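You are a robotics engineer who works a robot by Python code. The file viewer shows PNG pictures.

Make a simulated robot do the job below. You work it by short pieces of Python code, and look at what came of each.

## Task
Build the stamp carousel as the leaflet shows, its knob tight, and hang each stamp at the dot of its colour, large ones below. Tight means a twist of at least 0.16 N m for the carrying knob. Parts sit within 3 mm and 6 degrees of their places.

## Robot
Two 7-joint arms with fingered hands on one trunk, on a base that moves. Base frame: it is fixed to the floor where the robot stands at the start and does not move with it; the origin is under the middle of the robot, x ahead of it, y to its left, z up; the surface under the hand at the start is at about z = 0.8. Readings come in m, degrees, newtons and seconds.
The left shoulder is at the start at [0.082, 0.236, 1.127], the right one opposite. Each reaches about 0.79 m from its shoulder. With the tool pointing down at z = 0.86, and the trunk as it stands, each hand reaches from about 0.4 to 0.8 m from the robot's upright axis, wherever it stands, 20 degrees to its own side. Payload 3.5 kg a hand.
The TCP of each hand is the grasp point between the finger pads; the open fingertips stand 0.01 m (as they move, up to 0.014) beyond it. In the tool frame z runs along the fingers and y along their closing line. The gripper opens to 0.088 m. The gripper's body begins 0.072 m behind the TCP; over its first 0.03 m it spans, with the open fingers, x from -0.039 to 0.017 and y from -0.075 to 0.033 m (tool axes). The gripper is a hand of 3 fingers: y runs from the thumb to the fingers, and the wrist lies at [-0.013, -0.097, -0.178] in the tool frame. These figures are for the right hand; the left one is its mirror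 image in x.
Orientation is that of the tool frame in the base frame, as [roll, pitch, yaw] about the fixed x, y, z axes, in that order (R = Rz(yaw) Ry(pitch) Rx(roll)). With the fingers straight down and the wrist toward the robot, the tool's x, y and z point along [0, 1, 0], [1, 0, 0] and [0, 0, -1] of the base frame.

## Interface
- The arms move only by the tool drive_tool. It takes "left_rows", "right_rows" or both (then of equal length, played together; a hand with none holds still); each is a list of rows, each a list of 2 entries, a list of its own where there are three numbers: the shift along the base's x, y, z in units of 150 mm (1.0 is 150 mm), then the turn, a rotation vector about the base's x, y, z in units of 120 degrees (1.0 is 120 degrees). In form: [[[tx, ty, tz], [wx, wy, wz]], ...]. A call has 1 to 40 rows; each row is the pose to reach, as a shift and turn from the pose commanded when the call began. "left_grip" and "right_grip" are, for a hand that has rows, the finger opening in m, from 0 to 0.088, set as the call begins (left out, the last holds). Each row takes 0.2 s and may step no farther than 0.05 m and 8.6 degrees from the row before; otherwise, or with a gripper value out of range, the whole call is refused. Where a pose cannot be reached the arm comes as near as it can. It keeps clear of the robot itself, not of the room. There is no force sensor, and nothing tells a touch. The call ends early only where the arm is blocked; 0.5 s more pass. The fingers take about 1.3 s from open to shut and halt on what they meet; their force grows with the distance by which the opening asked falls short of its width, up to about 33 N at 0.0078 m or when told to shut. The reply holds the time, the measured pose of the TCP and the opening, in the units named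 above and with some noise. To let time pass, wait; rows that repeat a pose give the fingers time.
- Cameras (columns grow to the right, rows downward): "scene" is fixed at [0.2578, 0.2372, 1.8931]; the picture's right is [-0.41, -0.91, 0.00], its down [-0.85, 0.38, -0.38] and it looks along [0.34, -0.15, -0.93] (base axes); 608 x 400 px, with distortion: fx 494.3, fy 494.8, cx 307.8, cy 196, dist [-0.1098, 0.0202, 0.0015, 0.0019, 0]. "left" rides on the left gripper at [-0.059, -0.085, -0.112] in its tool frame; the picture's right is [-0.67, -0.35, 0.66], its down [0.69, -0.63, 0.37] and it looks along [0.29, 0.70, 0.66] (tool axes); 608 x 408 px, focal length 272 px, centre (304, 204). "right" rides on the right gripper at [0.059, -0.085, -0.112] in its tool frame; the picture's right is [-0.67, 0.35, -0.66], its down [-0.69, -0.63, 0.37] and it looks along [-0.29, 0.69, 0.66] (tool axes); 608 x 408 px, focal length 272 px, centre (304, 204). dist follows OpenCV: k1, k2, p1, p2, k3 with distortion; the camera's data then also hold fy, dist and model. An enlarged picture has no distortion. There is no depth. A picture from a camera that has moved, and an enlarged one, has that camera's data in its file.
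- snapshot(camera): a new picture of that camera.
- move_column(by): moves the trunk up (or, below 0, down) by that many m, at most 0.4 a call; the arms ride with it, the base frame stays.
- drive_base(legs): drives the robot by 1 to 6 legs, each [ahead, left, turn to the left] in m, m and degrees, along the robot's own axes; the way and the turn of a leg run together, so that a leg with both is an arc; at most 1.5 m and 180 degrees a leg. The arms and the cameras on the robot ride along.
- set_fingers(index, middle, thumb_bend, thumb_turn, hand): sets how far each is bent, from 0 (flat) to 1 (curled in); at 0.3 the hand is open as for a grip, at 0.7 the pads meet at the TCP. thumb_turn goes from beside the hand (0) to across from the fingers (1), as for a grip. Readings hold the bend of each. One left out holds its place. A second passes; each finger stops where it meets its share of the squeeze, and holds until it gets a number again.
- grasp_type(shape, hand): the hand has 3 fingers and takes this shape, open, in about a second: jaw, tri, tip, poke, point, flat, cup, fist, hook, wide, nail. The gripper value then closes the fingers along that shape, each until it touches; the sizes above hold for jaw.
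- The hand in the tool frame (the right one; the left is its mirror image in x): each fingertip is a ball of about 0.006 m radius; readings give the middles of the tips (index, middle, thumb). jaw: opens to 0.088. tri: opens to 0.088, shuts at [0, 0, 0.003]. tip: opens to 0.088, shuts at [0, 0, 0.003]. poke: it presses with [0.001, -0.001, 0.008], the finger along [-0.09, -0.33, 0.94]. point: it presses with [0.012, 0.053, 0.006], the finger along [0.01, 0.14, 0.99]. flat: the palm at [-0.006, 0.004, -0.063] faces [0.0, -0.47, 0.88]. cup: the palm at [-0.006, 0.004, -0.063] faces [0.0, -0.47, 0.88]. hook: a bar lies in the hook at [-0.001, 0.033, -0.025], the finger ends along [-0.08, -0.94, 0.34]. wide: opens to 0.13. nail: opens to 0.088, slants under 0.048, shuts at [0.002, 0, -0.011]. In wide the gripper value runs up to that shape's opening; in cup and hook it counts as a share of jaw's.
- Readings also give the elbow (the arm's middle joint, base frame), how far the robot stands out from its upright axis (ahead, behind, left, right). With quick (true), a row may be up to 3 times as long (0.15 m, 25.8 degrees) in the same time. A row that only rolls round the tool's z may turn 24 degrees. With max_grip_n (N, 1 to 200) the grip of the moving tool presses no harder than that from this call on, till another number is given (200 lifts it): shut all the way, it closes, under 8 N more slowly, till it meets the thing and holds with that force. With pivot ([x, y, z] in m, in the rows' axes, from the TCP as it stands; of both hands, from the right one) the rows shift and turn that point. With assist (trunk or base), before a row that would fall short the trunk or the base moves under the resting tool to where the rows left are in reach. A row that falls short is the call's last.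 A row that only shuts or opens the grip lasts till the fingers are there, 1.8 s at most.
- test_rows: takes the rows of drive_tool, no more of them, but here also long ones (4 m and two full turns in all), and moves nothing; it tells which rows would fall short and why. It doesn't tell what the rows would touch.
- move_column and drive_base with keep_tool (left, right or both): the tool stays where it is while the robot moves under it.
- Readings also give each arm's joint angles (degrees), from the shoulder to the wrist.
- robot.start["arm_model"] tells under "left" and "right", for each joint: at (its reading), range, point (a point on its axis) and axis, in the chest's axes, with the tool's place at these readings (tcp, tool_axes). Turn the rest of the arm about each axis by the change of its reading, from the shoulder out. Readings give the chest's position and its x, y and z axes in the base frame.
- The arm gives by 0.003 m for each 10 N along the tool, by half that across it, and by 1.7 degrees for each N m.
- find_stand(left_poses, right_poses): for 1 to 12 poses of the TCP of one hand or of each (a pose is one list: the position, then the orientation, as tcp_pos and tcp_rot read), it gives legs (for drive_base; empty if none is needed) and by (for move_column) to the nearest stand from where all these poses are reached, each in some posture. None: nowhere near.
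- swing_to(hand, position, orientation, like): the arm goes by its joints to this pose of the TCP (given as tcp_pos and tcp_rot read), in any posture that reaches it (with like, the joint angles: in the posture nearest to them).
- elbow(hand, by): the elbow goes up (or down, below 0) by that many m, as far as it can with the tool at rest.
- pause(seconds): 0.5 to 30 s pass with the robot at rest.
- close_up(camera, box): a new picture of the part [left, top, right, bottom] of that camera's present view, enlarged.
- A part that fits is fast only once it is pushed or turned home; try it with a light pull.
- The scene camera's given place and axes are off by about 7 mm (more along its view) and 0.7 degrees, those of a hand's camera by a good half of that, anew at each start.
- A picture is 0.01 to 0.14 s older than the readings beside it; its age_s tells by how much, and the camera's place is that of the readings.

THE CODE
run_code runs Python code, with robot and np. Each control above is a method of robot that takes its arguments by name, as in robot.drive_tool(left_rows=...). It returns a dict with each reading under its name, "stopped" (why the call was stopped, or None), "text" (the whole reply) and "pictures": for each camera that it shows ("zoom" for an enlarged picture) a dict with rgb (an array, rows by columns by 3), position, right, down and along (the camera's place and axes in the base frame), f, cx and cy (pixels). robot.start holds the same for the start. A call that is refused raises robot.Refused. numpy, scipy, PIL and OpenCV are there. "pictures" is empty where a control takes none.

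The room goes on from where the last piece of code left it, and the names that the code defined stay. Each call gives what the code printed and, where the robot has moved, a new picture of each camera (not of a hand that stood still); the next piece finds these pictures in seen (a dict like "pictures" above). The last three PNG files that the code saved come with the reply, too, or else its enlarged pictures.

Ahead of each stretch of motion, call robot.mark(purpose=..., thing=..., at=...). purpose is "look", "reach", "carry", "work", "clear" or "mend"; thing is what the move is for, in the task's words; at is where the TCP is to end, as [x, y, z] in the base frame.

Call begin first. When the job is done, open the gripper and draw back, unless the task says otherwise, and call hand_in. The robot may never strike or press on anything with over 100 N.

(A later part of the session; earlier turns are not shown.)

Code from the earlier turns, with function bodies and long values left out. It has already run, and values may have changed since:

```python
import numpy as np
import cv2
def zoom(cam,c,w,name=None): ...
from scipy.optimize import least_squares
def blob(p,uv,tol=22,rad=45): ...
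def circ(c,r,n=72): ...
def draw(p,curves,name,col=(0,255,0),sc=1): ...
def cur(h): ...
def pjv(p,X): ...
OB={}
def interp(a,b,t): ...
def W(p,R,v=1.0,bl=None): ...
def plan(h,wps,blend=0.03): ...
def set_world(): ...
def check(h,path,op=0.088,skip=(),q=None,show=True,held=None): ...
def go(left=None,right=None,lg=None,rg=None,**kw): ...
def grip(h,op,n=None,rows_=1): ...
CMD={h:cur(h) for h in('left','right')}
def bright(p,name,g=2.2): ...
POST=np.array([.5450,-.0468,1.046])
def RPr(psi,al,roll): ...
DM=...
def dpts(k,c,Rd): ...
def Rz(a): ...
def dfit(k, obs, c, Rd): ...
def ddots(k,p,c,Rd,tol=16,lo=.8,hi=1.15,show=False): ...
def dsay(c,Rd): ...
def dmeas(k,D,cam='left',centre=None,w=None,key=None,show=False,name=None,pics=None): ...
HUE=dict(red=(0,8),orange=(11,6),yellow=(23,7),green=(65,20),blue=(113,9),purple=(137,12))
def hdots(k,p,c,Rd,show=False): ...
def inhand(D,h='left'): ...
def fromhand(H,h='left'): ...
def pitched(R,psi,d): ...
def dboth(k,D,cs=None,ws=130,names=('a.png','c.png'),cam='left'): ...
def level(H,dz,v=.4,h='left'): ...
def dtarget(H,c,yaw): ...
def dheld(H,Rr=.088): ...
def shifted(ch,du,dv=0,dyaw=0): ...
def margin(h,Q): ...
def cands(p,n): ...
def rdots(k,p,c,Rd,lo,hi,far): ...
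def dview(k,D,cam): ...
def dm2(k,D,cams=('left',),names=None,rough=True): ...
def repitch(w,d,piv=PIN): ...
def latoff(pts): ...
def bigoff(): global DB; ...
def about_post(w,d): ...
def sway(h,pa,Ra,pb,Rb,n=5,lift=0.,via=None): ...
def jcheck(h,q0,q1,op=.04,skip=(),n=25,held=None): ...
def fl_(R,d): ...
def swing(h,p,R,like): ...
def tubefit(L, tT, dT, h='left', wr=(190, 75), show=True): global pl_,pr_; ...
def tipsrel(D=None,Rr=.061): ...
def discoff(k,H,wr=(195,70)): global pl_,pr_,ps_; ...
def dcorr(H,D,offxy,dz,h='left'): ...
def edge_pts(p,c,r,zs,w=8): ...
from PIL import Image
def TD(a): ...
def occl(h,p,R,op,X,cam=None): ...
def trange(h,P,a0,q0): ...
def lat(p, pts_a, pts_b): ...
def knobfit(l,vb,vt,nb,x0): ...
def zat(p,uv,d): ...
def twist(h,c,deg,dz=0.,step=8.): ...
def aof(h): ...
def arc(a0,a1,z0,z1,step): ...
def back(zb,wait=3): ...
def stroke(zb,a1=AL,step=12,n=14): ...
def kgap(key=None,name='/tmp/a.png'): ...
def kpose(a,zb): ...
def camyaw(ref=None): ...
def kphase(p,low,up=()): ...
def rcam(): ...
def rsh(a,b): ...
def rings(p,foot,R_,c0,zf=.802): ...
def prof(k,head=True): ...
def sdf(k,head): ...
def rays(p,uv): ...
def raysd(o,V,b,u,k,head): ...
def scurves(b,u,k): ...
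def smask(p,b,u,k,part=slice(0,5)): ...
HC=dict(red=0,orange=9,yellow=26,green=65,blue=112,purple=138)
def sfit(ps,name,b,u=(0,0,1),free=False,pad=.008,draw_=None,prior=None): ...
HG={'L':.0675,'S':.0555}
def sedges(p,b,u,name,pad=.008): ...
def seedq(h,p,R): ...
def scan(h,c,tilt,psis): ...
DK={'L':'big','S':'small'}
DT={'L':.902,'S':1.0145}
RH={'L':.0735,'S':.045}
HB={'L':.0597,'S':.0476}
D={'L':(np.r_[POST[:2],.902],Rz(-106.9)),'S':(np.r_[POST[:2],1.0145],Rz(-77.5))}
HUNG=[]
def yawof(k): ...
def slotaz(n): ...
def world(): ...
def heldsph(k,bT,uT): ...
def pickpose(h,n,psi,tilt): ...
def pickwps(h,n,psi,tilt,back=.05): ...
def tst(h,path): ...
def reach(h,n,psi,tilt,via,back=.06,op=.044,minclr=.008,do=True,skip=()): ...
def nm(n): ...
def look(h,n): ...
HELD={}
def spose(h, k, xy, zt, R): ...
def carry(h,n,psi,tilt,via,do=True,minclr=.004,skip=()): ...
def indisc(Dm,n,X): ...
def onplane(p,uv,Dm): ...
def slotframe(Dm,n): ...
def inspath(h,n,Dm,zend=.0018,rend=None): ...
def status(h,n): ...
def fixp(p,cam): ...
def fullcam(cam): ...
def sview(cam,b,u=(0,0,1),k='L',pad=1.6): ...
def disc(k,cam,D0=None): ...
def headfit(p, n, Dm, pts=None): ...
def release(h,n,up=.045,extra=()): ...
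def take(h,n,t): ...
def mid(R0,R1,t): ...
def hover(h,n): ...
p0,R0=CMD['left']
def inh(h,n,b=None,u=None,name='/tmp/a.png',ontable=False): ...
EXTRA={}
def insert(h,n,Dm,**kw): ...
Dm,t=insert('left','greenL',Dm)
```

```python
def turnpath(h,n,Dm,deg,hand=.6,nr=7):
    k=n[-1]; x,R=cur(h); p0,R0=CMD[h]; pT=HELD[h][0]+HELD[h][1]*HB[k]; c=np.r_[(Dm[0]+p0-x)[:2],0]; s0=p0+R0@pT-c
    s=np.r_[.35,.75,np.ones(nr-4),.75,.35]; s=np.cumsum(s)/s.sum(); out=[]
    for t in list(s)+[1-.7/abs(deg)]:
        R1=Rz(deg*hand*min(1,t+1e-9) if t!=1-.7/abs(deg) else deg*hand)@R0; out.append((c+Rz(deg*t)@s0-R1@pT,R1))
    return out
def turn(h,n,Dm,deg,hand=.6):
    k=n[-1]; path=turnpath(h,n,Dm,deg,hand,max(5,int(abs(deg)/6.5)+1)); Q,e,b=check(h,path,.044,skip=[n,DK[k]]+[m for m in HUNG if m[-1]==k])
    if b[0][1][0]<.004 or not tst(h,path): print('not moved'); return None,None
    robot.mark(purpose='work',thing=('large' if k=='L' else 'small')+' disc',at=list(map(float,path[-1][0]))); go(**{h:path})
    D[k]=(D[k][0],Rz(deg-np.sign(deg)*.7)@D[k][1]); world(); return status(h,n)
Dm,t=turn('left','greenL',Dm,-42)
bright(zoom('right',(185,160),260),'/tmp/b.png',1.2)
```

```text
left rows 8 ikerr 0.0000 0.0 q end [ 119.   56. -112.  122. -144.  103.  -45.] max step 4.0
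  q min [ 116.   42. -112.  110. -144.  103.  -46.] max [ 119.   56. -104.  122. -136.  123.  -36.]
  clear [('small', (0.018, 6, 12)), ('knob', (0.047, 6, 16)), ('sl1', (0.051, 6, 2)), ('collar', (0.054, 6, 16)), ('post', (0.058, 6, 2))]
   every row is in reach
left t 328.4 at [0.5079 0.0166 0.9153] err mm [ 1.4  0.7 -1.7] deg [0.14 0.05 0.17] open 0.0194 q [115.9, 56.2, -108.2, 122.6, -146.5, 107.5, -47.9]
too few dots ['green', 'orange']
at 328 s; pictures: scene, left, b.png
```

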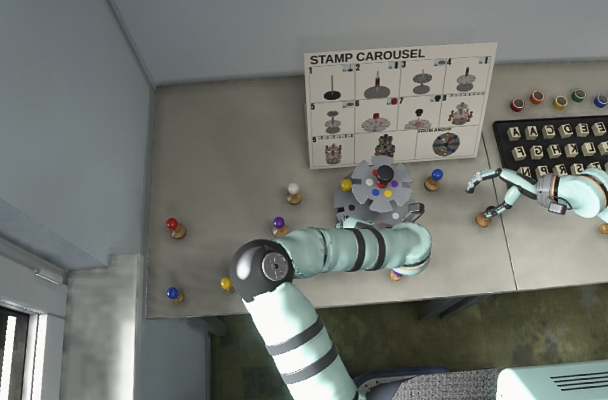

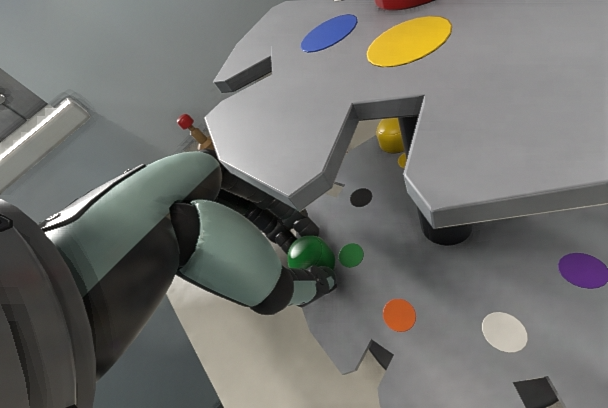

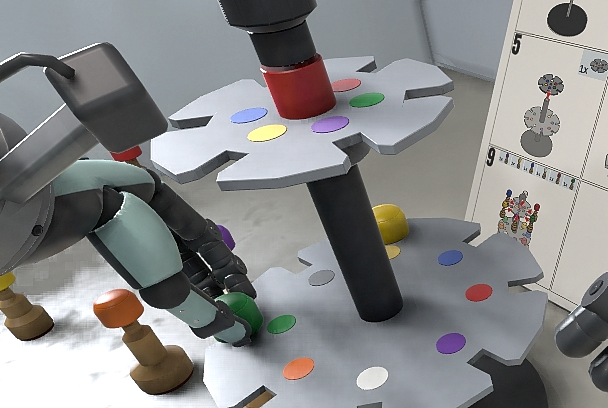

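```python
_rd0=rdots
def rdots(k,p,c,Rd,lo,hi,far):
    out=_rd0(k,p,c,Rd,lo,hi,far); H_,W_=p['rgb'].shape[:2]
    for n,X in zip(DM[k]['cols'],dpts(k,c,Rd)):
        if n in out or n not in('white','black'): continue
        ring=pjv(p,X+circ([0,0,0],.0074,24)@Rd.T); uv=pjv(p,X[None])[0]; A=abs(cv2.contourArea(ring.astype(np.float32))); rad=np.linalg.norm(ring-uv,axis=1).max()
        if (ring<3).any() or (ring>[W_-3,H_-3]).any(): continue
        try: q,a=blob(p,uv,20,rad*2.2)
        except Exception: continue
        if .86<a/A<1.1 and np.linalg.norm(q-uv)<rad*min(far,1): out[n]=q+.5+(uv-cv2.fitEllipse(ring.astype(np.float32))[0])
    return out
def setyaw(k,Dm):
    if Dm is not None: D[k]=(np.r_[POST[:2],DT[k]],Rz(np.degrees(np.arctan2(Dm[1][1,0],Dm[1][0,0])))); world()
def findyaw(k,cam):
    kk=DK[k]; uv=pjv(fullcam(cam),np.r_[POST[:2],DT[k]][None])[0]; px=fullcam(cam)['f']/np.linalg.norm(np.r_[POST[:2],DT[k]]-fullcam(cam)['position'])
    p=fixp(zoom(cam,uv,min(600,max(102,DM[kk]['r']*px*4.5))),cam); Cn={n:[q for q,a in cands(p,n)] for n in DM[kk]['cols'] if n in HUE}; best=None
    for y in np.arange(0,360,2.):
        U=pjv(p,dpts(kk,D[k][0],Rz(y))); sc=0
        for n,u in zip(DM[kk]['cols'],U):
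            if Cn.get(n): sc+=np.exp(-(min(np.linalg.norm(q-u) for q in Cn[n])/(.005*p['f']/np.linalg.norm(D[k][0]-p['position'])))**2)
        if best is None or sc>best[0]: best=(sc,y)
    print('score %.1f yaw %.0f'%best)
    if best[0]>1.2: D[k]=(D[k][0],Rz(best[1])); Dm=disc(k,cam); setyaw(k,Dm); world(); return Dm
Dm,t=status('left','greenL'); findyaw('S','right')
def letgo(h,n,up=.035):
    p0,R0=CMD[h]; robot.mark(purpose='clear',thing=nm(n),at=list(map(float,p0-R0[:,2]*up)))
    go(**{h:[(p0+[0,0,-.0005],R0)]*2,h[0]+'g':.042})
    if n not in HUNG: HUNG.append(n)
    world(); return W(p0-R0[:,2]*up,R0,.6,.02)
def seat(n,cams,names=('/tmp/a.png','/tmp/b.png')):
    for c,f in zip(cams,names):
        Dm=disc(n[-1],c)
        if Dm is None: continue
        p=sview(c,OB[n],k=n[-1],pad=1.4); bb,uu=headfit(p,n,Dm); p['rgb']=(255*np.clip(p['rgb']/255*1.3,0,1)).astype(np.uint8); draw(p,scurves(bb,uu,n[-1])[3:],f)
if t is not None and abs(t[0]-.0735)<.002:
    w=letgo('left','greenL'); seat('greenL',['left'],['/tmp/b.png'])
    t=reach('left','orangeL',-15,68,[w],back=.06,skip=('greenL','big'))
```

```text
['green', 'orange', 'white', 'black'] res 0.15 centre [ 0.5461 -0.045   0.9007] yaw -148.2 normal [-0.0028  0.0083  1.    ] tilt 0.50
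  head underside in slot frame mm [74.1  0.1  1.7]
score 4.8 yaw 240
['purple', 'green', 'blue', 'yellow'] res 2.57 centre [ 0.5452 -0.0456  1.0135] yaw -118.6 normal [0.0056 0.0005 1.    ] tilt 0.32
left t 330.1 at [0.5063 0.0149 0.9159] err mm [-0.2 -1.  -0.6] deg [ 0.21 -0.02  0.2 ] open 0.0403 q [116.0, 56.1, -108.2, 122.7, -146.5, 107.6, -47.8]
['green', 'orange', 'white', 'black'] res 0.08 centre [ 0.5454 -0.0465  0.9012] yaw -148.3 normal [-0.0012  0.0077  1.    ] tilt 0.45
  greenL head at r 73.9 side 1.0 mm n 55 inl 0.45
left rows 9 ikerr 0.0000 0.0 q end [ 110.   71. -119.  126. -152.  108.  -30.] max step 5.0
  q min [ 110.   57. -119.  123. -152.  107.  -49.] max [ 121.   75. -108.  132. -143.  114.  -30.]
  clear [('small', (0.019, 0, 10)), ('knob', (0.047, 2, 16)), ('purpleL', (0.053, 8, 0)), ('sl1', (0.054, 0, 2)), ('collar', (0.058, 0, 16))]
   every row is in reach
left t 332.9 at [0.5235 0.1603 0.8736] err mm [-0.6 -1.6  1.8] deg [-0.18  0.05 -0.17] open 0.0429 q [108.5, 71.6, -115.9, 126.7, -153.3, 110.5, -32.1]
orangeL foot [0.5225 0.1625 0.8   ] up [0. 0. 1.] n 184 inl 0.57
head in tool [3.4 1.8 4.1]
at 333 s; pictures: scene, left, b.png, a.png
```

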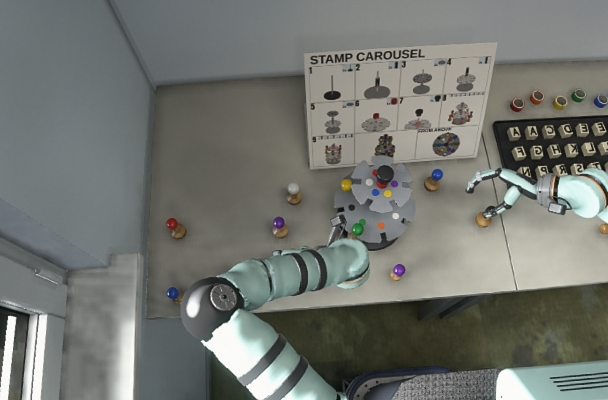

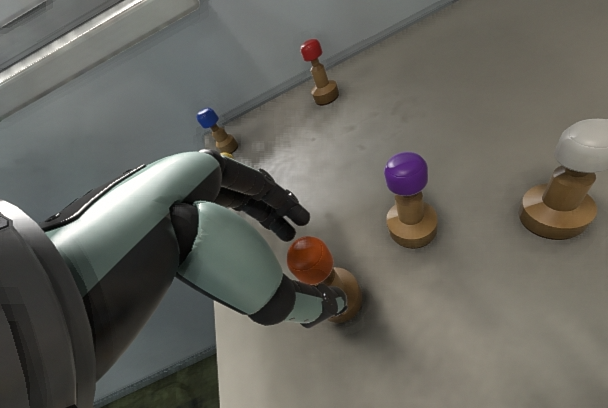

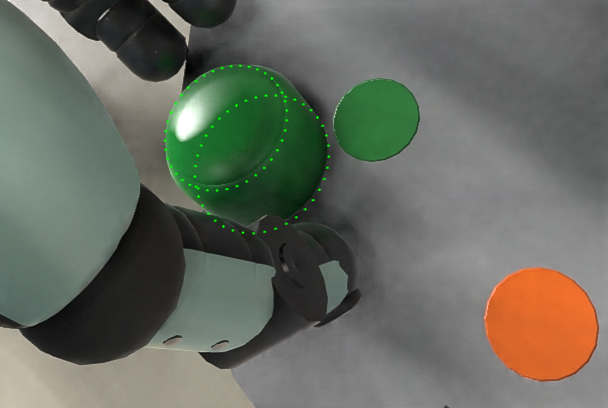

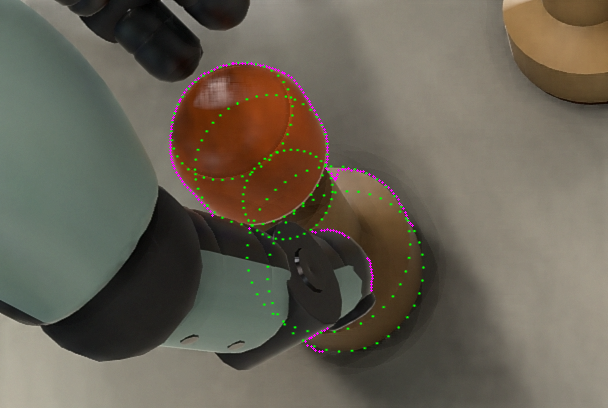

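```python
take('left','orangeL',t)
p0,R0=CMD['left']; print(slotaz('orangeL'))
if carry('left','orangeL',-17,66,lambda ph,Rh,e:[W(p0+[0,0,.035],R0,.6,.02),W(p0+[-.04,-.04,.05],mid(R0,Rh,.3),1,.04),W(ph+e*.012+[0.008,.04,.004],Rh,1,.03)]):
    Dm,t=hover('left','orangeL')
```

```text
left t 334.4 at [0.5236 0.1603 0.8735] err mm [-0.5 -1.6  1.7] deg [-0.18  0.05 -0.17] open 0.0196 q [108.5, 71.6, -115.9, 126.6, -153.3, 110.5, -32.1]
[[-0.0047, 0.0134, 0.0031], [0.0093, 0.014, 0.0044], [-0.0003, -0.0178, 0.0019]] [0.64, 0.63, 0.59, 1.0]
  head in tool mm [3.8 0.1 5. ] lean 2.5 foot [0.5229 0.158  0.8   ] inl 0.59 165
166.75263982474732
left rows 8 ikerr 0.0000 0.0 q end [ 120.   37. -106.  114. -133.  123.  -27.] max step 9.0
  q min [ 110.   37. -116.  114. -152.  111.  -35.] max [ 120.   73. -106.  131. -133.  125.  -26.]
  clear [('big', (0.008, 7, 28)), ('purpleS', (0.013, 7, 26)), ('greenL_f', (0.027, 4, 26)), ('base', (0.028, 7, 26)), ('purpleS_f', (0.029, 7, 26))]
left rows 1 ikerr 0.0000 0.0 q end [ 120.   37. -108.  108. -133.  120.  -31.] max step 0
  q min [ 120.   37. -108.  108. -133.  120.  -31.] max [ 120.   37. -108.  108. -133.  120.  -31.]
  clear [('greenL', (0.008, 0, 0)), ('small', (0.023, 0, 11)), ('greenL_f', (0.048, 0, 1)), ('sl1', (0.051, 0, 0)), ('post', (0.058, 0, 0))]
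   every row is in reach
left t 337.0 at [ 0.443  -0.0228  0.9189] err mm [-0.4  0.5 -1.2] deg [ 0.17 -0.1  -0.13] open 0.0167 q [118.5, 38.4, -103.1, 115.5, -136.8, 128.8, -29.6]
['purple', 'red', 'blue', 'green', 'orange', 'white', 'black'] res 0.99 centre [ 0.5448 -0.0453  0.9008] yaw -148.3 normal [0.0009 0.0011 1.    ] tilt 0.08
  head in tool mm [4.  0.2 5. ] lean 2.4 foot [ 0.444  -0.0223  0.8454] inl 0.84 205
  head underside in slot frame mm [105.8   1.    4.2]
at 337 s; pictures: scene, left, c.png, a.png
```

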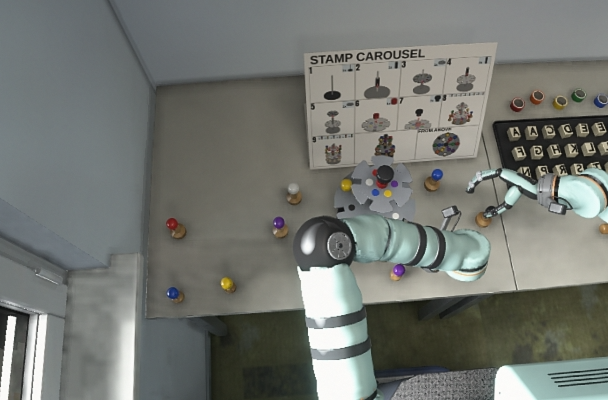

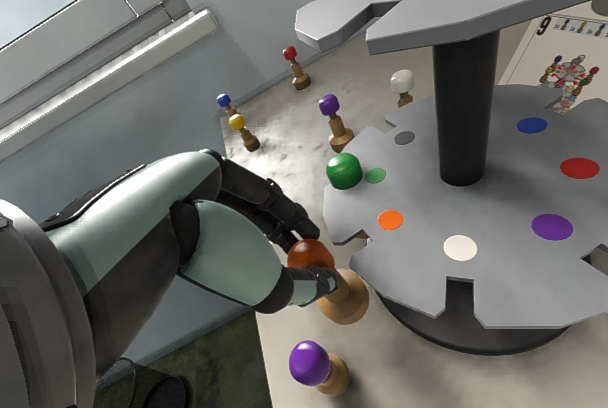

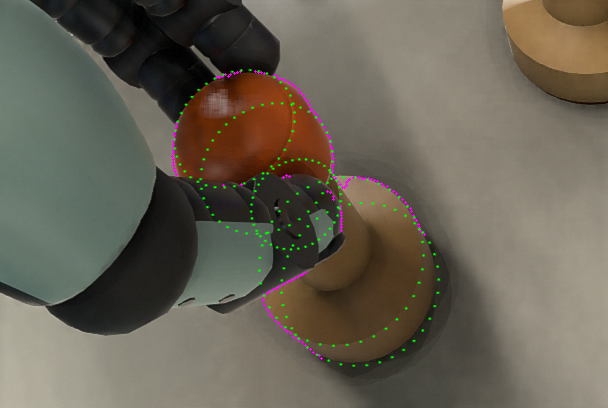

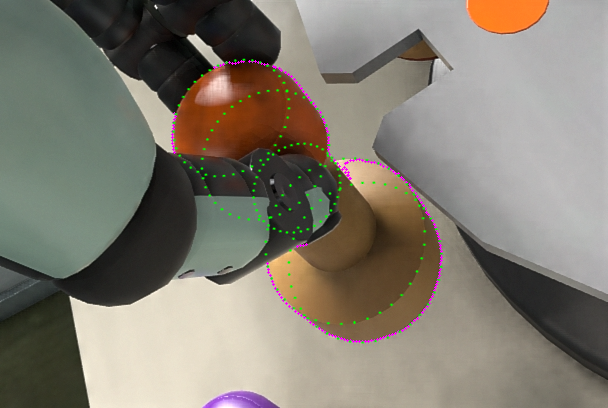

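```python
def letgo(h,n,up=.035):
    p0,R0=CMD[h]; robot.mark(purpose='clear',thing=nm(n),at=list(map(float,p0-R0[:,2]*up)))
    go(**{h:[(p0+[0,0,-.0005],R0)]*2,h[0]+'g':.039})
    if n not in HUNG: HUNG.append(n)
    world(); return W(p0-R0[:,2]*up,R0,.6,.02)
def okseat(t,k): return t is not None and abs(t[0]-RH[k])<.0018 and abs(t[1])<.002 and -.001<t[2]<.0045
Dm,t=insert('left','orangeL',Dm)
if okseat(t,'L'):
    Dm,t=turn('left','orangeL',Dm,-45); D['S']=(D['S'][0],Rz(-44.3)@D['S'][1])
    if okseat(t,'L'):
        w=letgo('left','orangeL'); seat('orangeL',['left'],['/tmp/b.png'])
        p0,R0=CMD['left']
        t=reach('left','whiteL',-30,67,[w,W(p0+[.035,.075,.04],R0,1,.04)],back=.055,skip=('orangeL','big'))
```

```text
left rows 4 ikerr 0.0000 0.0 q end [ 119.   39. -106.  108. -133.  122.  -35.] max step 3.0
  q min [ 118.   39. -106.  108. -135.  122.  -35.] max [ 119.   39. -104.  114. -133.  127.  -31.]
  clear [('greenL', (0.007, 3, 0)), ('small', (0.019, 3, 11)), ('greenL_f', (0.046, 3, 1)), ('sl1', (0.051, 3, 0)), ('purpleS', (0.053, 0, 2))]
left t 338.0 at [ 0.4757 -0.0289  0.9173] err mm [ 0.   1.  -0.4] deg [0.14 0.14 0.07] open 0.0167 q [118.0, 39.2, -104.3, 108.2, -135.3, 125.2, -36.5]
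['purple', 'red', 'blue', 'orange', 'white', 'black'] res 0.54 centre [ 0.5444 -0.0449  0.9014] yaw -148.3 normal [ 0.0036 -0.0008  1.    ] tilt 0.21
  head underside in slot frame mm [72.8 -0.2  1.9]
left rows 8 ikerr 0.0000 0.0 q end [ 121.   55. -114.  123. -145.  103.  -45.] max step 4.0
  q min [ 118.   40. -114.  109. -145.  103.  -45.] max [ 121.   55. -105.  123. -135.  123.  -36.]
  clear [('small', (0.017, 5, 11)), ('sl1', (0.051, 6, 2)), ('knob', (0.054, 6, 16)), ('post', (0.058, 6, 2)), ('collar', (0.06, 6, 16))]
   every row is in reach
left t 339.9 at [0.507  0.0145 0.9156] err mm [ 0.   0.7 -2.1] deg [0.19 0.07 0.17] open 0.0172 q [118.8, 55.7, -110.3, 123.8, -147.1, 107.0, -47.4]
['purple', 'red', 'blue', 'yellow', 'green', 'orange', 'white'] res 5.97 centre [ 0.5446 -0.0452  0.9005] yaw 168.8 normal [ 0.0047 -0.0011  1.    ] tilt 0.28
  head underside in slot frame mm [72.9 -1.7  1.1]
left t 341.4 at [0.507  0.0145 0.9156] err mm [ 0.   0.7 -1.6] deg [ 0.18 -0.07  0.2 ] open 0.0373 q [118.8, 55.6, -110.3, 123.8, -147.1, 107.1, -47.4]
['purple', 'red', 'blue', 'yellow', 'green', 'orange', 'white'] res 6.14 centre [ 0.5445 -0.0451  0.9005] yaw 169.2 normal [0.0022 0.0002 1.    ] tilt 0.13
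  orangeL head at r 73.8 side -0.9 mm n 71 inl 0.52
left rows 9 ikerr 0.0000 0.0 q end [ 106.   61. -112.   95. -145.   87.  -51.] max step 10.0
  q min [ 106.   57. -114.   95. -146.   87.  -57.] max [ 124.   72. -110.  127. -144.  107.  -48.]
  clear [('small', (-0.005, 8, 15)), ('greenL', (0.013, 0, 0)), ('knob', (0.025, 4, 16)), ('collar', (0.041, 8, 15)), ('post', (0.042, 4, 16))]
   every row is in reach
not moved
at 341 s; pictures: scene, left, a.png, b.png
```

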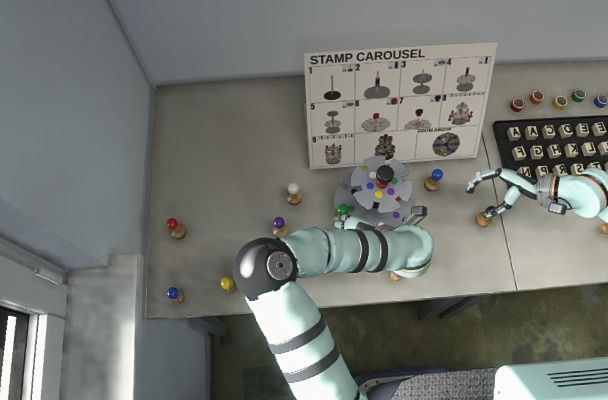

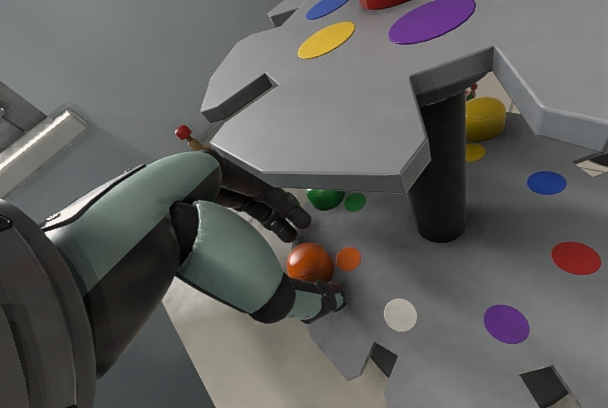

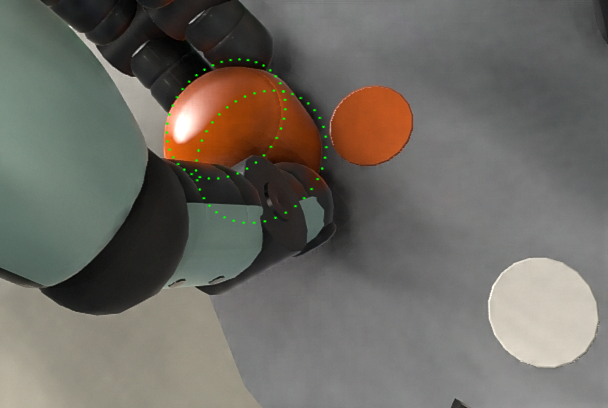

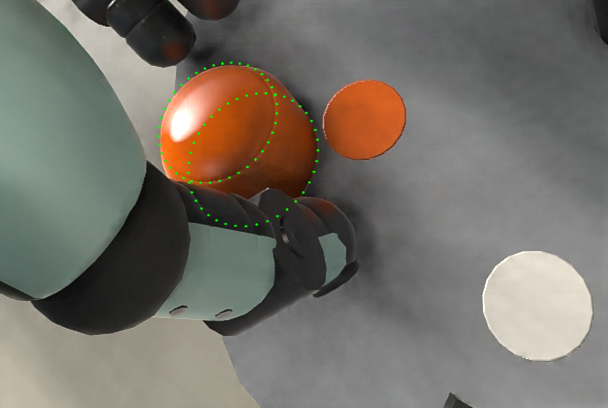

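```python
p0,R0=CMD['left']; pk,Rk=pickpose('left','whiteL',-58,66)
t=reach('left','whiteL',-58,66,[w,W(p0+[.035,.085,.045],mid(R0,Rk,.5),1,.04)],back=.055,skip=('orangeL','big'))
```

```text
left rows 10 ikerr 0.0000 0.0 q end [ 102.   72. -110.  102. -150.   63.  -61.] max step 10.0
  q min [ 102.   56. -114.  102. -150.   63.  -66.] max [ 124.   81. -110.  129. -144.  107.  -48.]
  clear [('greenL', (0.013, 0, 0)), ('small', (0.017, 9, 16)), ('purpleL', (0.047, 9, 11)), ('sl1', (0.053, 0, 2)), ('knob', (0.053, 2, 16))]
   every row is in reach
left t 344.5 at [0.6677 0.0966 0.8708] err mm [ 1.6 -0.8 -1.1] deg [0.12 0.18 0.16] open 0.0426 q [102.4, 72.4, -109.6, 102.3, -150.3, 64.4, -61.4]
whiteL foot [0.6659 0.0977 0.8   ] up [0. 0. 1.] n 124 inl 0.69
head in tool [ 2.6 -0.9  1.4]
at 345 s; pictures: scene, left, a.png
```

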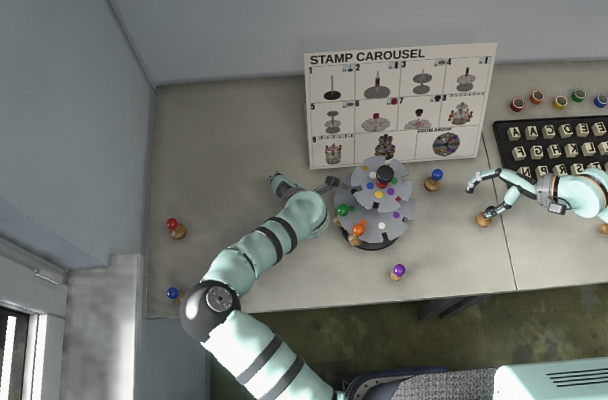

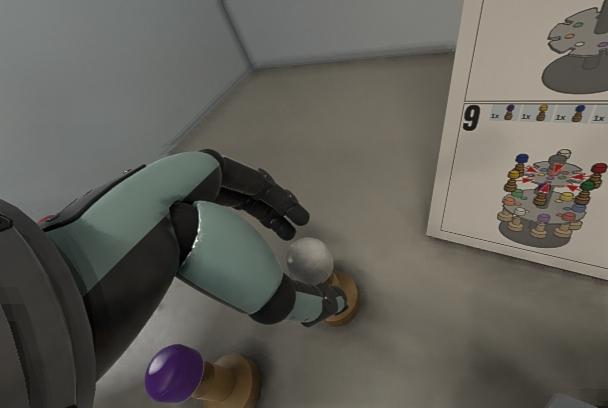

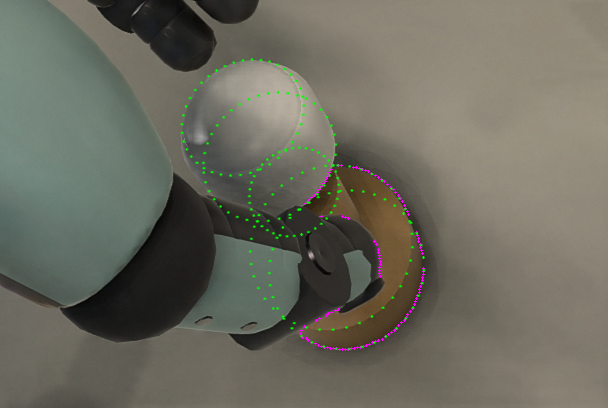

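```python
take('left','whiteL',t)
p0,R0=CMD['left']; print(slotaz('whiteL'))
if carry('left','whiteL',-17,66,lambda ph,Rh,e:[W(p0+[0,0,.035],R0,.6,.02),W([.595,.108,.925],R0,1,.04),W([.49,.085,.925],mid(R0,Rh,.5),1,.04),W(ph+e*.012+[0.004,.04,.004],Rh,1,.03)]):
    Dm,t=hover('left','whiteL')
```

```text
left t 346.0 at [0.6677 0.0966 0.8707] err mm [ 1.6 -0.8 -1.2] deg [0.12 0.18 0.16] open 0.0197 q [102.4, 72.4, -109.6, 102.3, -150.3, 64.4, -61.4]
[[-0.0052, 0.0123, 0.0031], [0.0088, 0.0158, 0.0031], [-0.0005, -0.0185, 0.0024]] [0.64, 0.61, 0.59, 1.0]
  head in tool mm [3.1 0.3 2.1] lean 2.7 foot [0.6639 0.0994 0.8001] inl 0.73 128
168.75044899462992
left rows 11 ikerr 0.0000 0.0 q end [ 119.   37. -105.  116. -139.  128.  -24.] max step 15.0
  q min [ 103.   37. -112.  102. -158.   64.  -66.] max [ 119.   81. -104.  136. -139.  130.  -24.]
  clear [('big', (0.008, 10, 28)), ('purpleS', (0.012, 10, 26)), ('small', (0.017, 0, 16)), ('orangeL_f', (0.021, 7, 26)), ('purpleL', (0.024, 2, 26))]
left rows 1 ikerr 0.0000 0.0 q end [ 119.   37. -107.  111. -139.  124.  -28.] max step 0
  q min [ 119.   37. -107.  111. -139.  124.  -28.] max [ 119.   37. -107.  111. -139.  124.  -28.]
  clear [('orangeL', (0.008, 0, 0)), ('small', (0.031, 0, 9)), ('orangeL_f', (0.045, 0, 1)), ('sl1', (0.05, 0, 0)), ('post', (0.057, 0, 0))]
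   every row is in reach
left t 349.5 at [ 0.4437 -0.0277  0.9163] err mm [ 0.9 -0.7 -1. ] deg [0.15 0.22 0.1 ] open 0.0001 q [118.3, 36.8, -103.7, 116.9, -140.4, 129.5, -24.4]
['purple', 'red', 'blue', 'yellow', 'orange', 'white'] res 0.24 centre [ 0.5452 -0.0457  0.9008] yaw 169.2 normal [0.0035 0.0005 1.    ] tilt 0.20
numpy/_core/fromnumeric.py:3860: RuntimeWarning: Mean of empty slice.
  return _methods._mean(a, axis=axis, dtype=dtype,
numpy/_core/_methods.py:144: RuntimeWarning: invalid value encountered in scalar divide
  ret = ret.dtype.type(ret / rcount)
  head in tool mm [3.1 0.3 2.1] lean 0.3 foot [ 0.4417 -0.0266  0.8456] inl nan 0
  head underside in slot frame mm [105.    0.7   4.2]
at 349 s; pictures: scene, left, c.png, a.png
```

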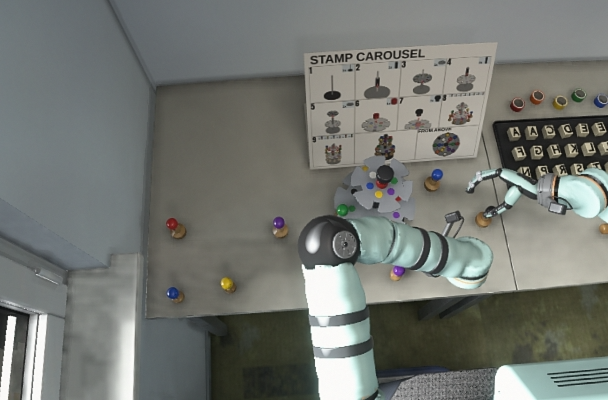

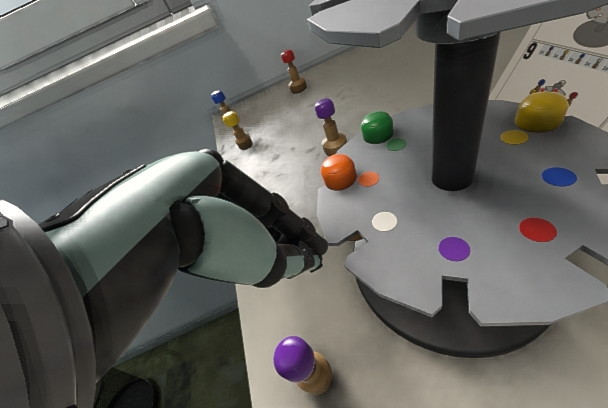

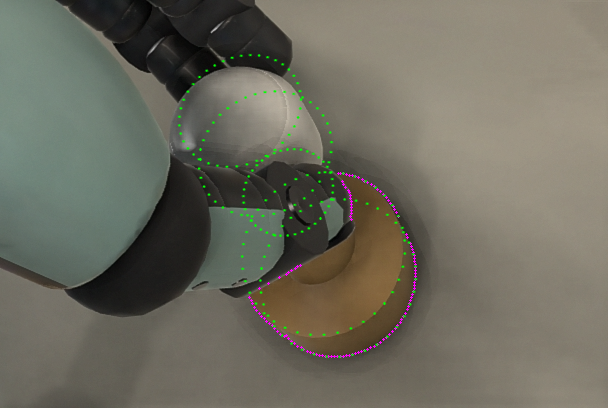

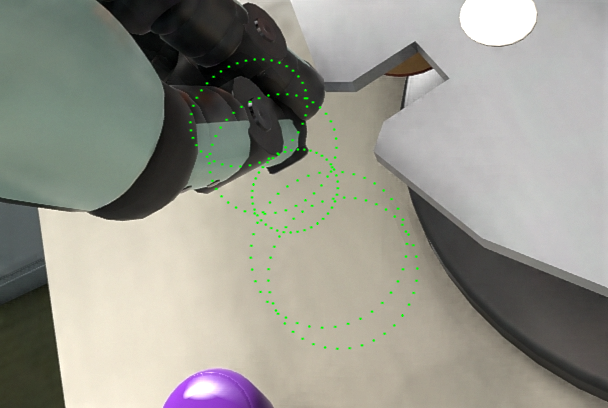

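```python
for c,f in(('scene','a'),('right','b'),('left','c')):
    p=robot.snapshot(camera=c)['pictures'][c]; Image.fromarray(p['rgb']).resize((1216,p['rgb'].shape[0]*2),Image.LANCZOS).save(f'/tmp/{f}.png')
```

```text
at 349 s; pictures: a.png, b.png, c.png
```

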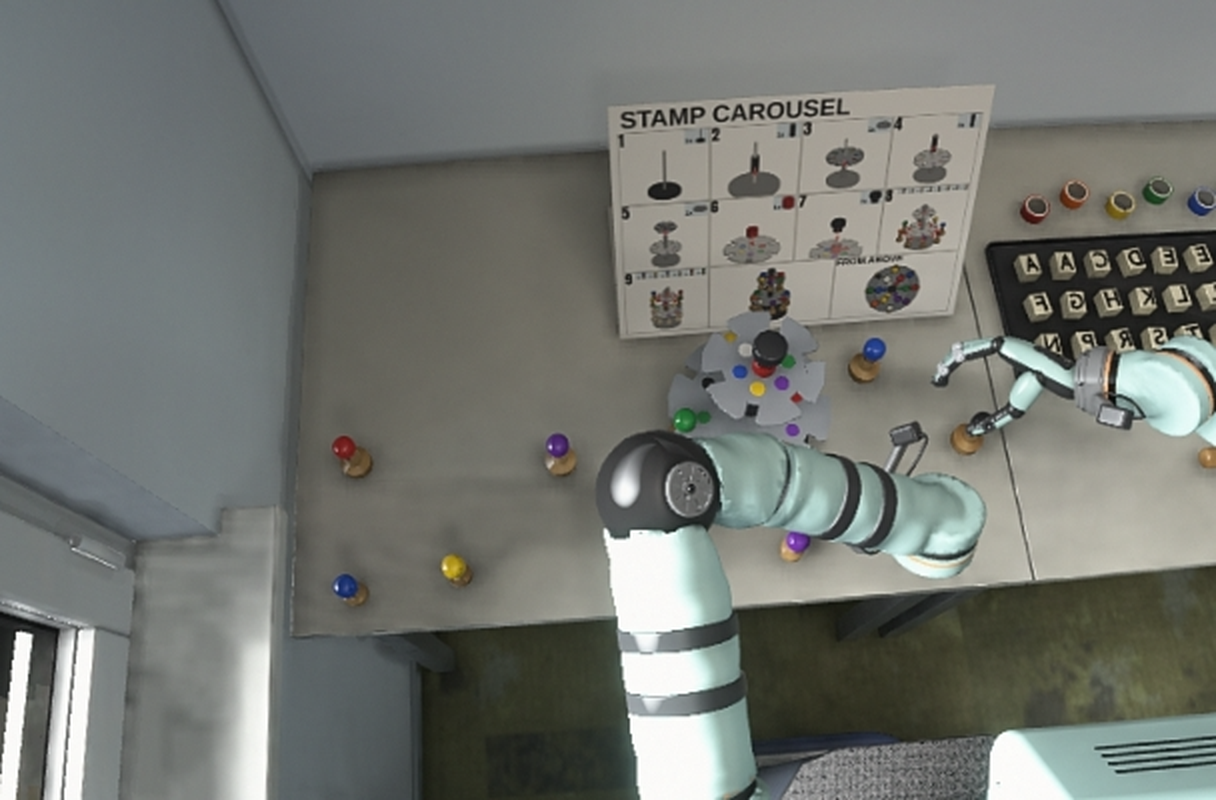

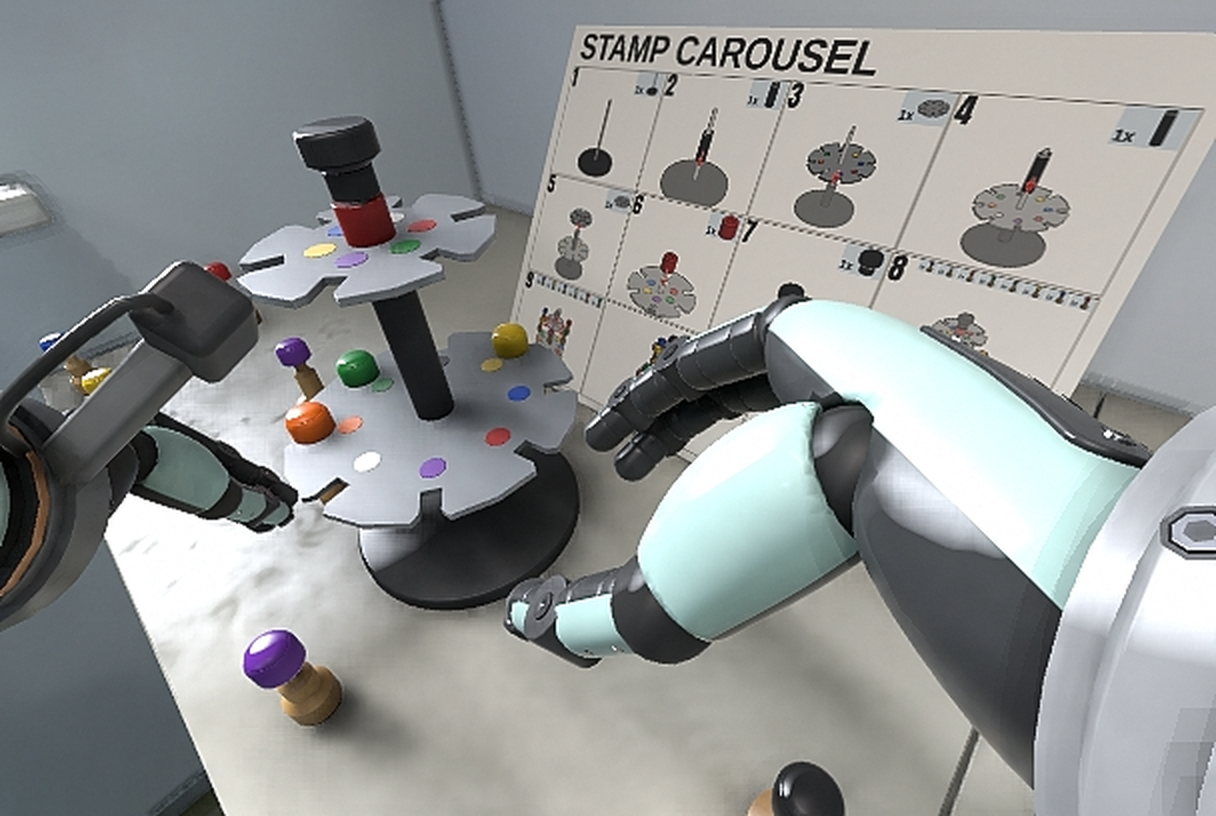

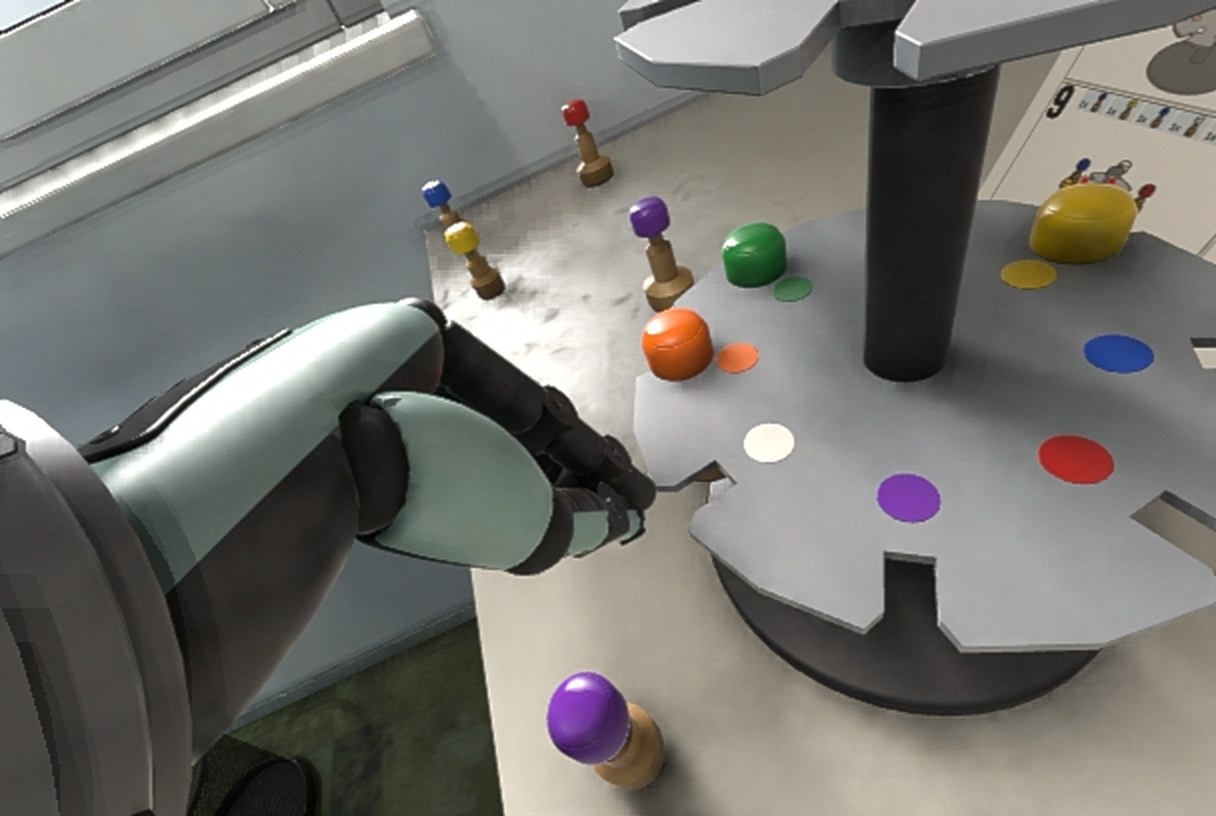

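```python
HELD.pop('left'); p0,R0=CMD['left']; pe=p0+[-.025,0.0,.085]
path=plan('left',[W(p0+[-.012,0,.03],R0,.7,.02),W(pe,R0,.8)]); Q,e,b=check('left',path,.044)
robot.mark(purpose='mend',thing='large white stamp',at=list(map(float,pe)))
go(left=path,lg=.044)
for c,f in(('right','b'),('left','c')):
    p=robot.snapshot(camera=c)['pictures'][c]; Image.fromarray(p['rgb']).resize((1216,p['rgb'].shape[0]*2),Image.LANCZOS).save(f'/tmp/{f}.png')
```

```text
left rows 5 ikerr 0.0000 0.0 q end [ 132.   40. -102.  120. -128.  130.  -28.] max step 5.0
  q min [ 120.   37. -104.  117. -139.  129.  -28.] max [ 132.   40. -102.  120. -128.  131.  -24.]
  clear [('big', (0.019, 0, 0)), ('orangeL', (0.034, 0, 0)), ('purpleS', (0.054, 0, 2)), ('small', (0.055, 4, 0)), ('orangeL_f', (0.065, 0, 0))]
left t 350.9 at [ 0.4179 -0.0255  1.0024] err mm [0.1 1.5 0.1] deg [0.06 0.24 0.06] open 0.0429 q [130.5, 41.0, -99.2, 120.7, -131.3, 134.7, -30.5]
at 351 s; pictures: scene, left, b.png, c.png
```

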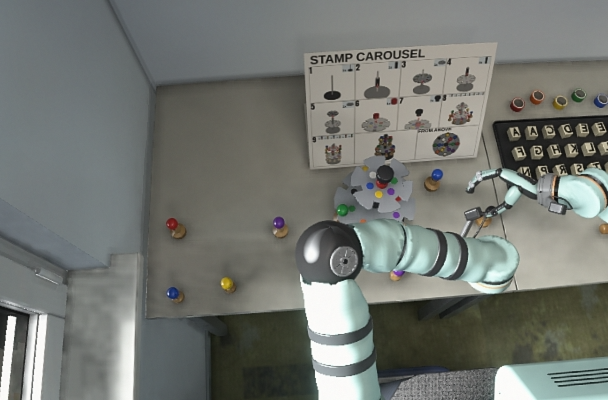

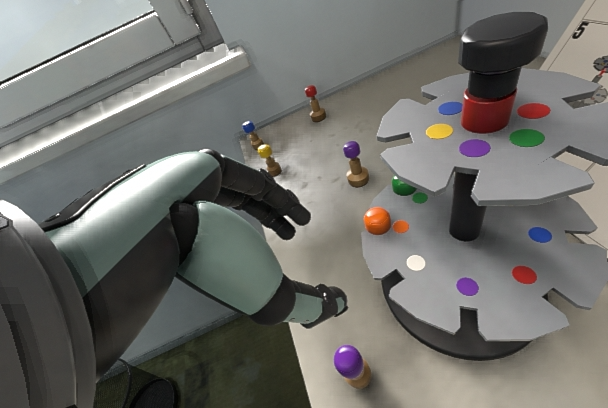

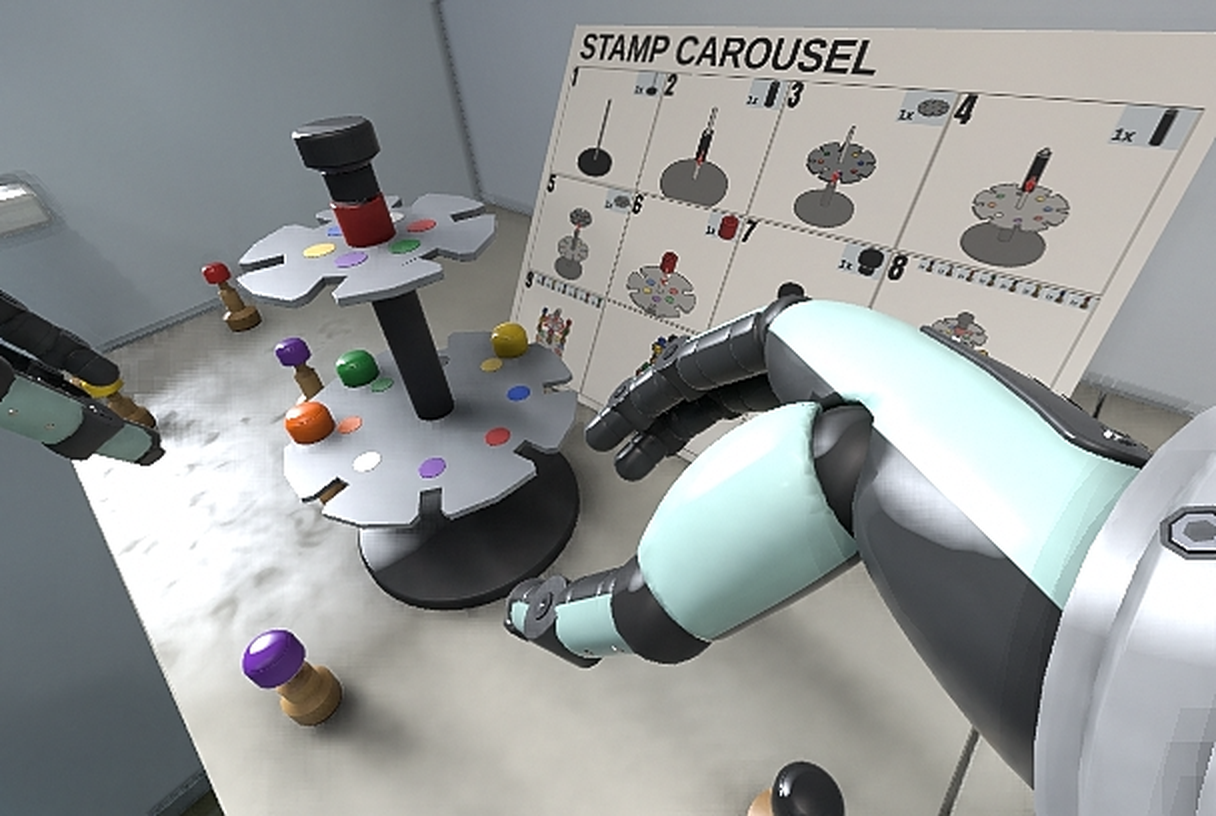

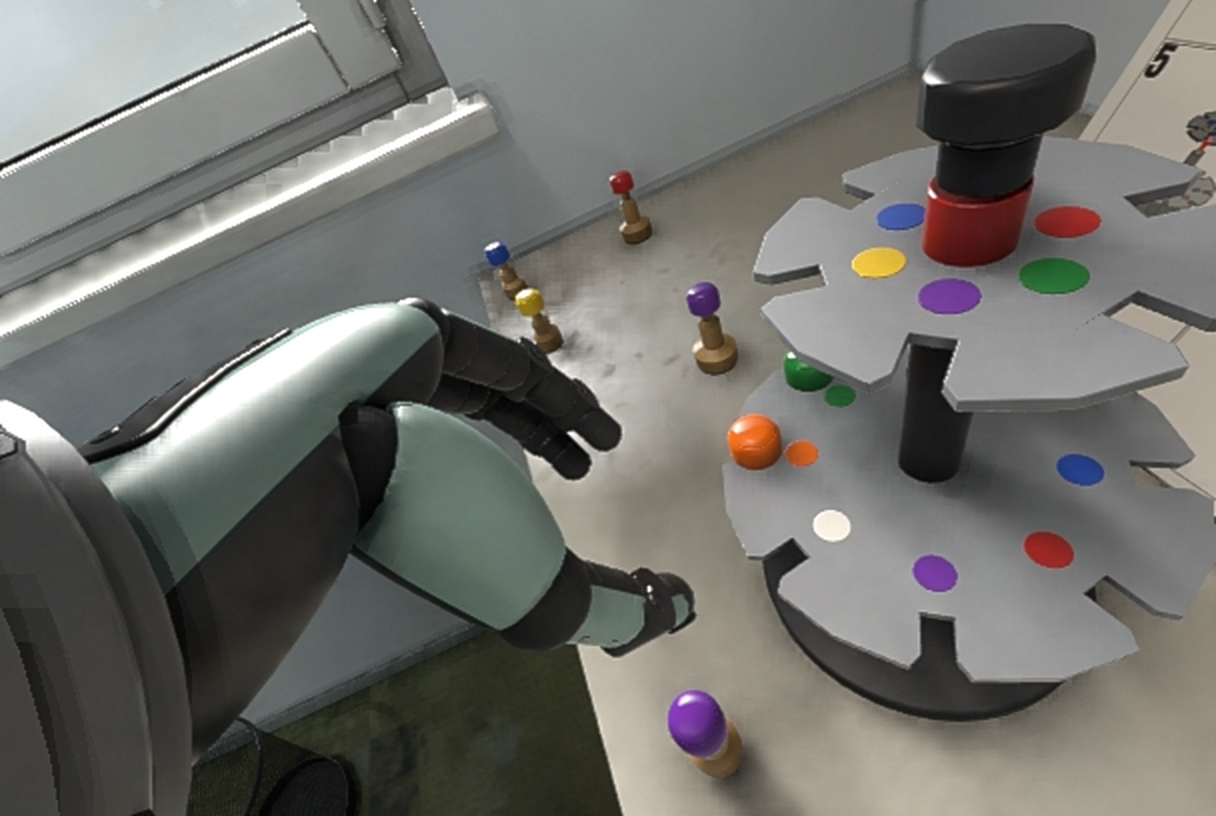

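```python
bright(zoom('scene',(360,340),330),'/tmp/a.png',2.0)
bright(zoom('left',(200,360),240),'/tmp/b.png',2.5)
bright(zoom('scene',(375,195),170),'/tmp/c.png',1.5)
```

```text
at 351 s; pictures: a.png, b.png, c.png
```

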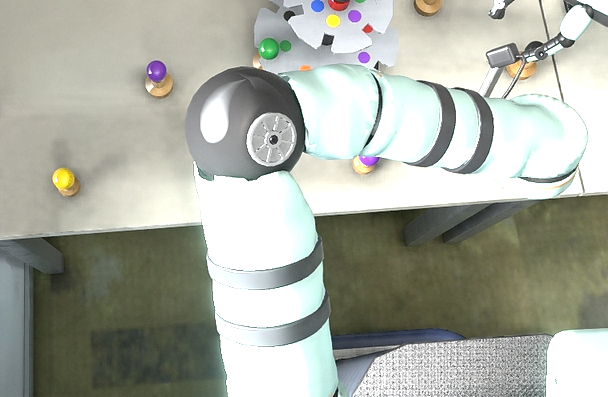

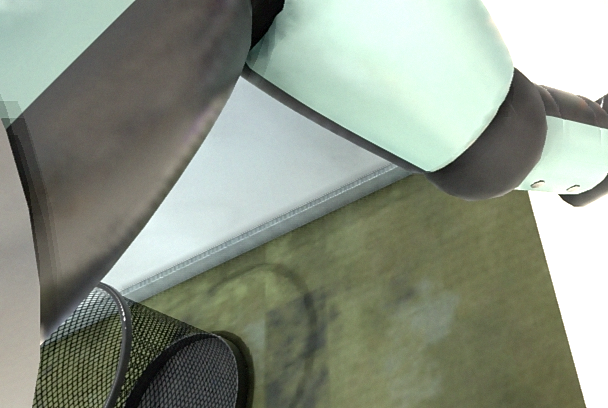

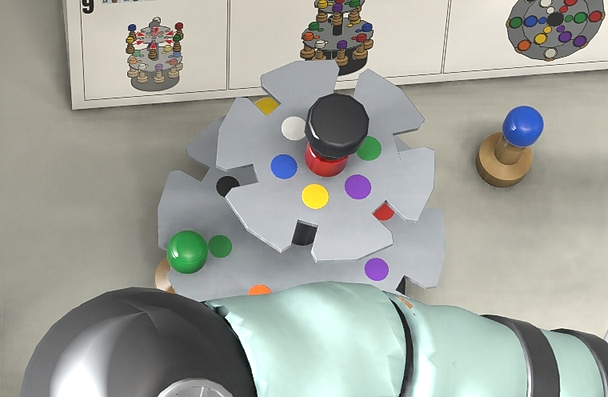

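```python
p0,R0=CMD['left']; pk,Rk=pickpose('left','purpleL',-60,66); pe=pk-Rk[:,2]*.07
path=plan('left',[W(p0+[.04,.11,-.01],mid(R0,Rk,.4),1,.06),W(pe,Rk,1)]); Q,e,b=check('left',path,.044)
if b[0][1][0]>.01 and tst('left',path):
    robot.mark(purpose='look',thing='large white stamp',at=list(map(float,pe)))
    go(left=path)
    bright(zoom('scene',(340,330),330),'/tmp/a.png',2.0)
```

```text
left rows 9 ikerr 0.0000 0.0 q end [ 116.   98. -118.  125. -150.   65.  -71.] max step 14.0
  q min [ 116.   43. -120.  122. -154.   65.  -71.] max [ 131.   98. -100.  141. -131.  132.  -30.]
  clear [('purpleL', (0.054, 8, 1)), ('small', (0.055, 0, 0)), ('orangeL', (0.08, 3, 2)), ('big', (0.089, 4, 2)), ('greenL', (0.096, 5, 2))]
   every row is in reach
left t 353.7 at [0.588  0.1846 0.9358] err mm [-1.   0.4  0. ] deg [ 0.09  0.05 -0.2 ] open 0.043 q [114.4, 99.1, -115.9, 125.6, -149.7, 66.4, -72.3]
at 354 s; pictures: scene, left, a.png
```

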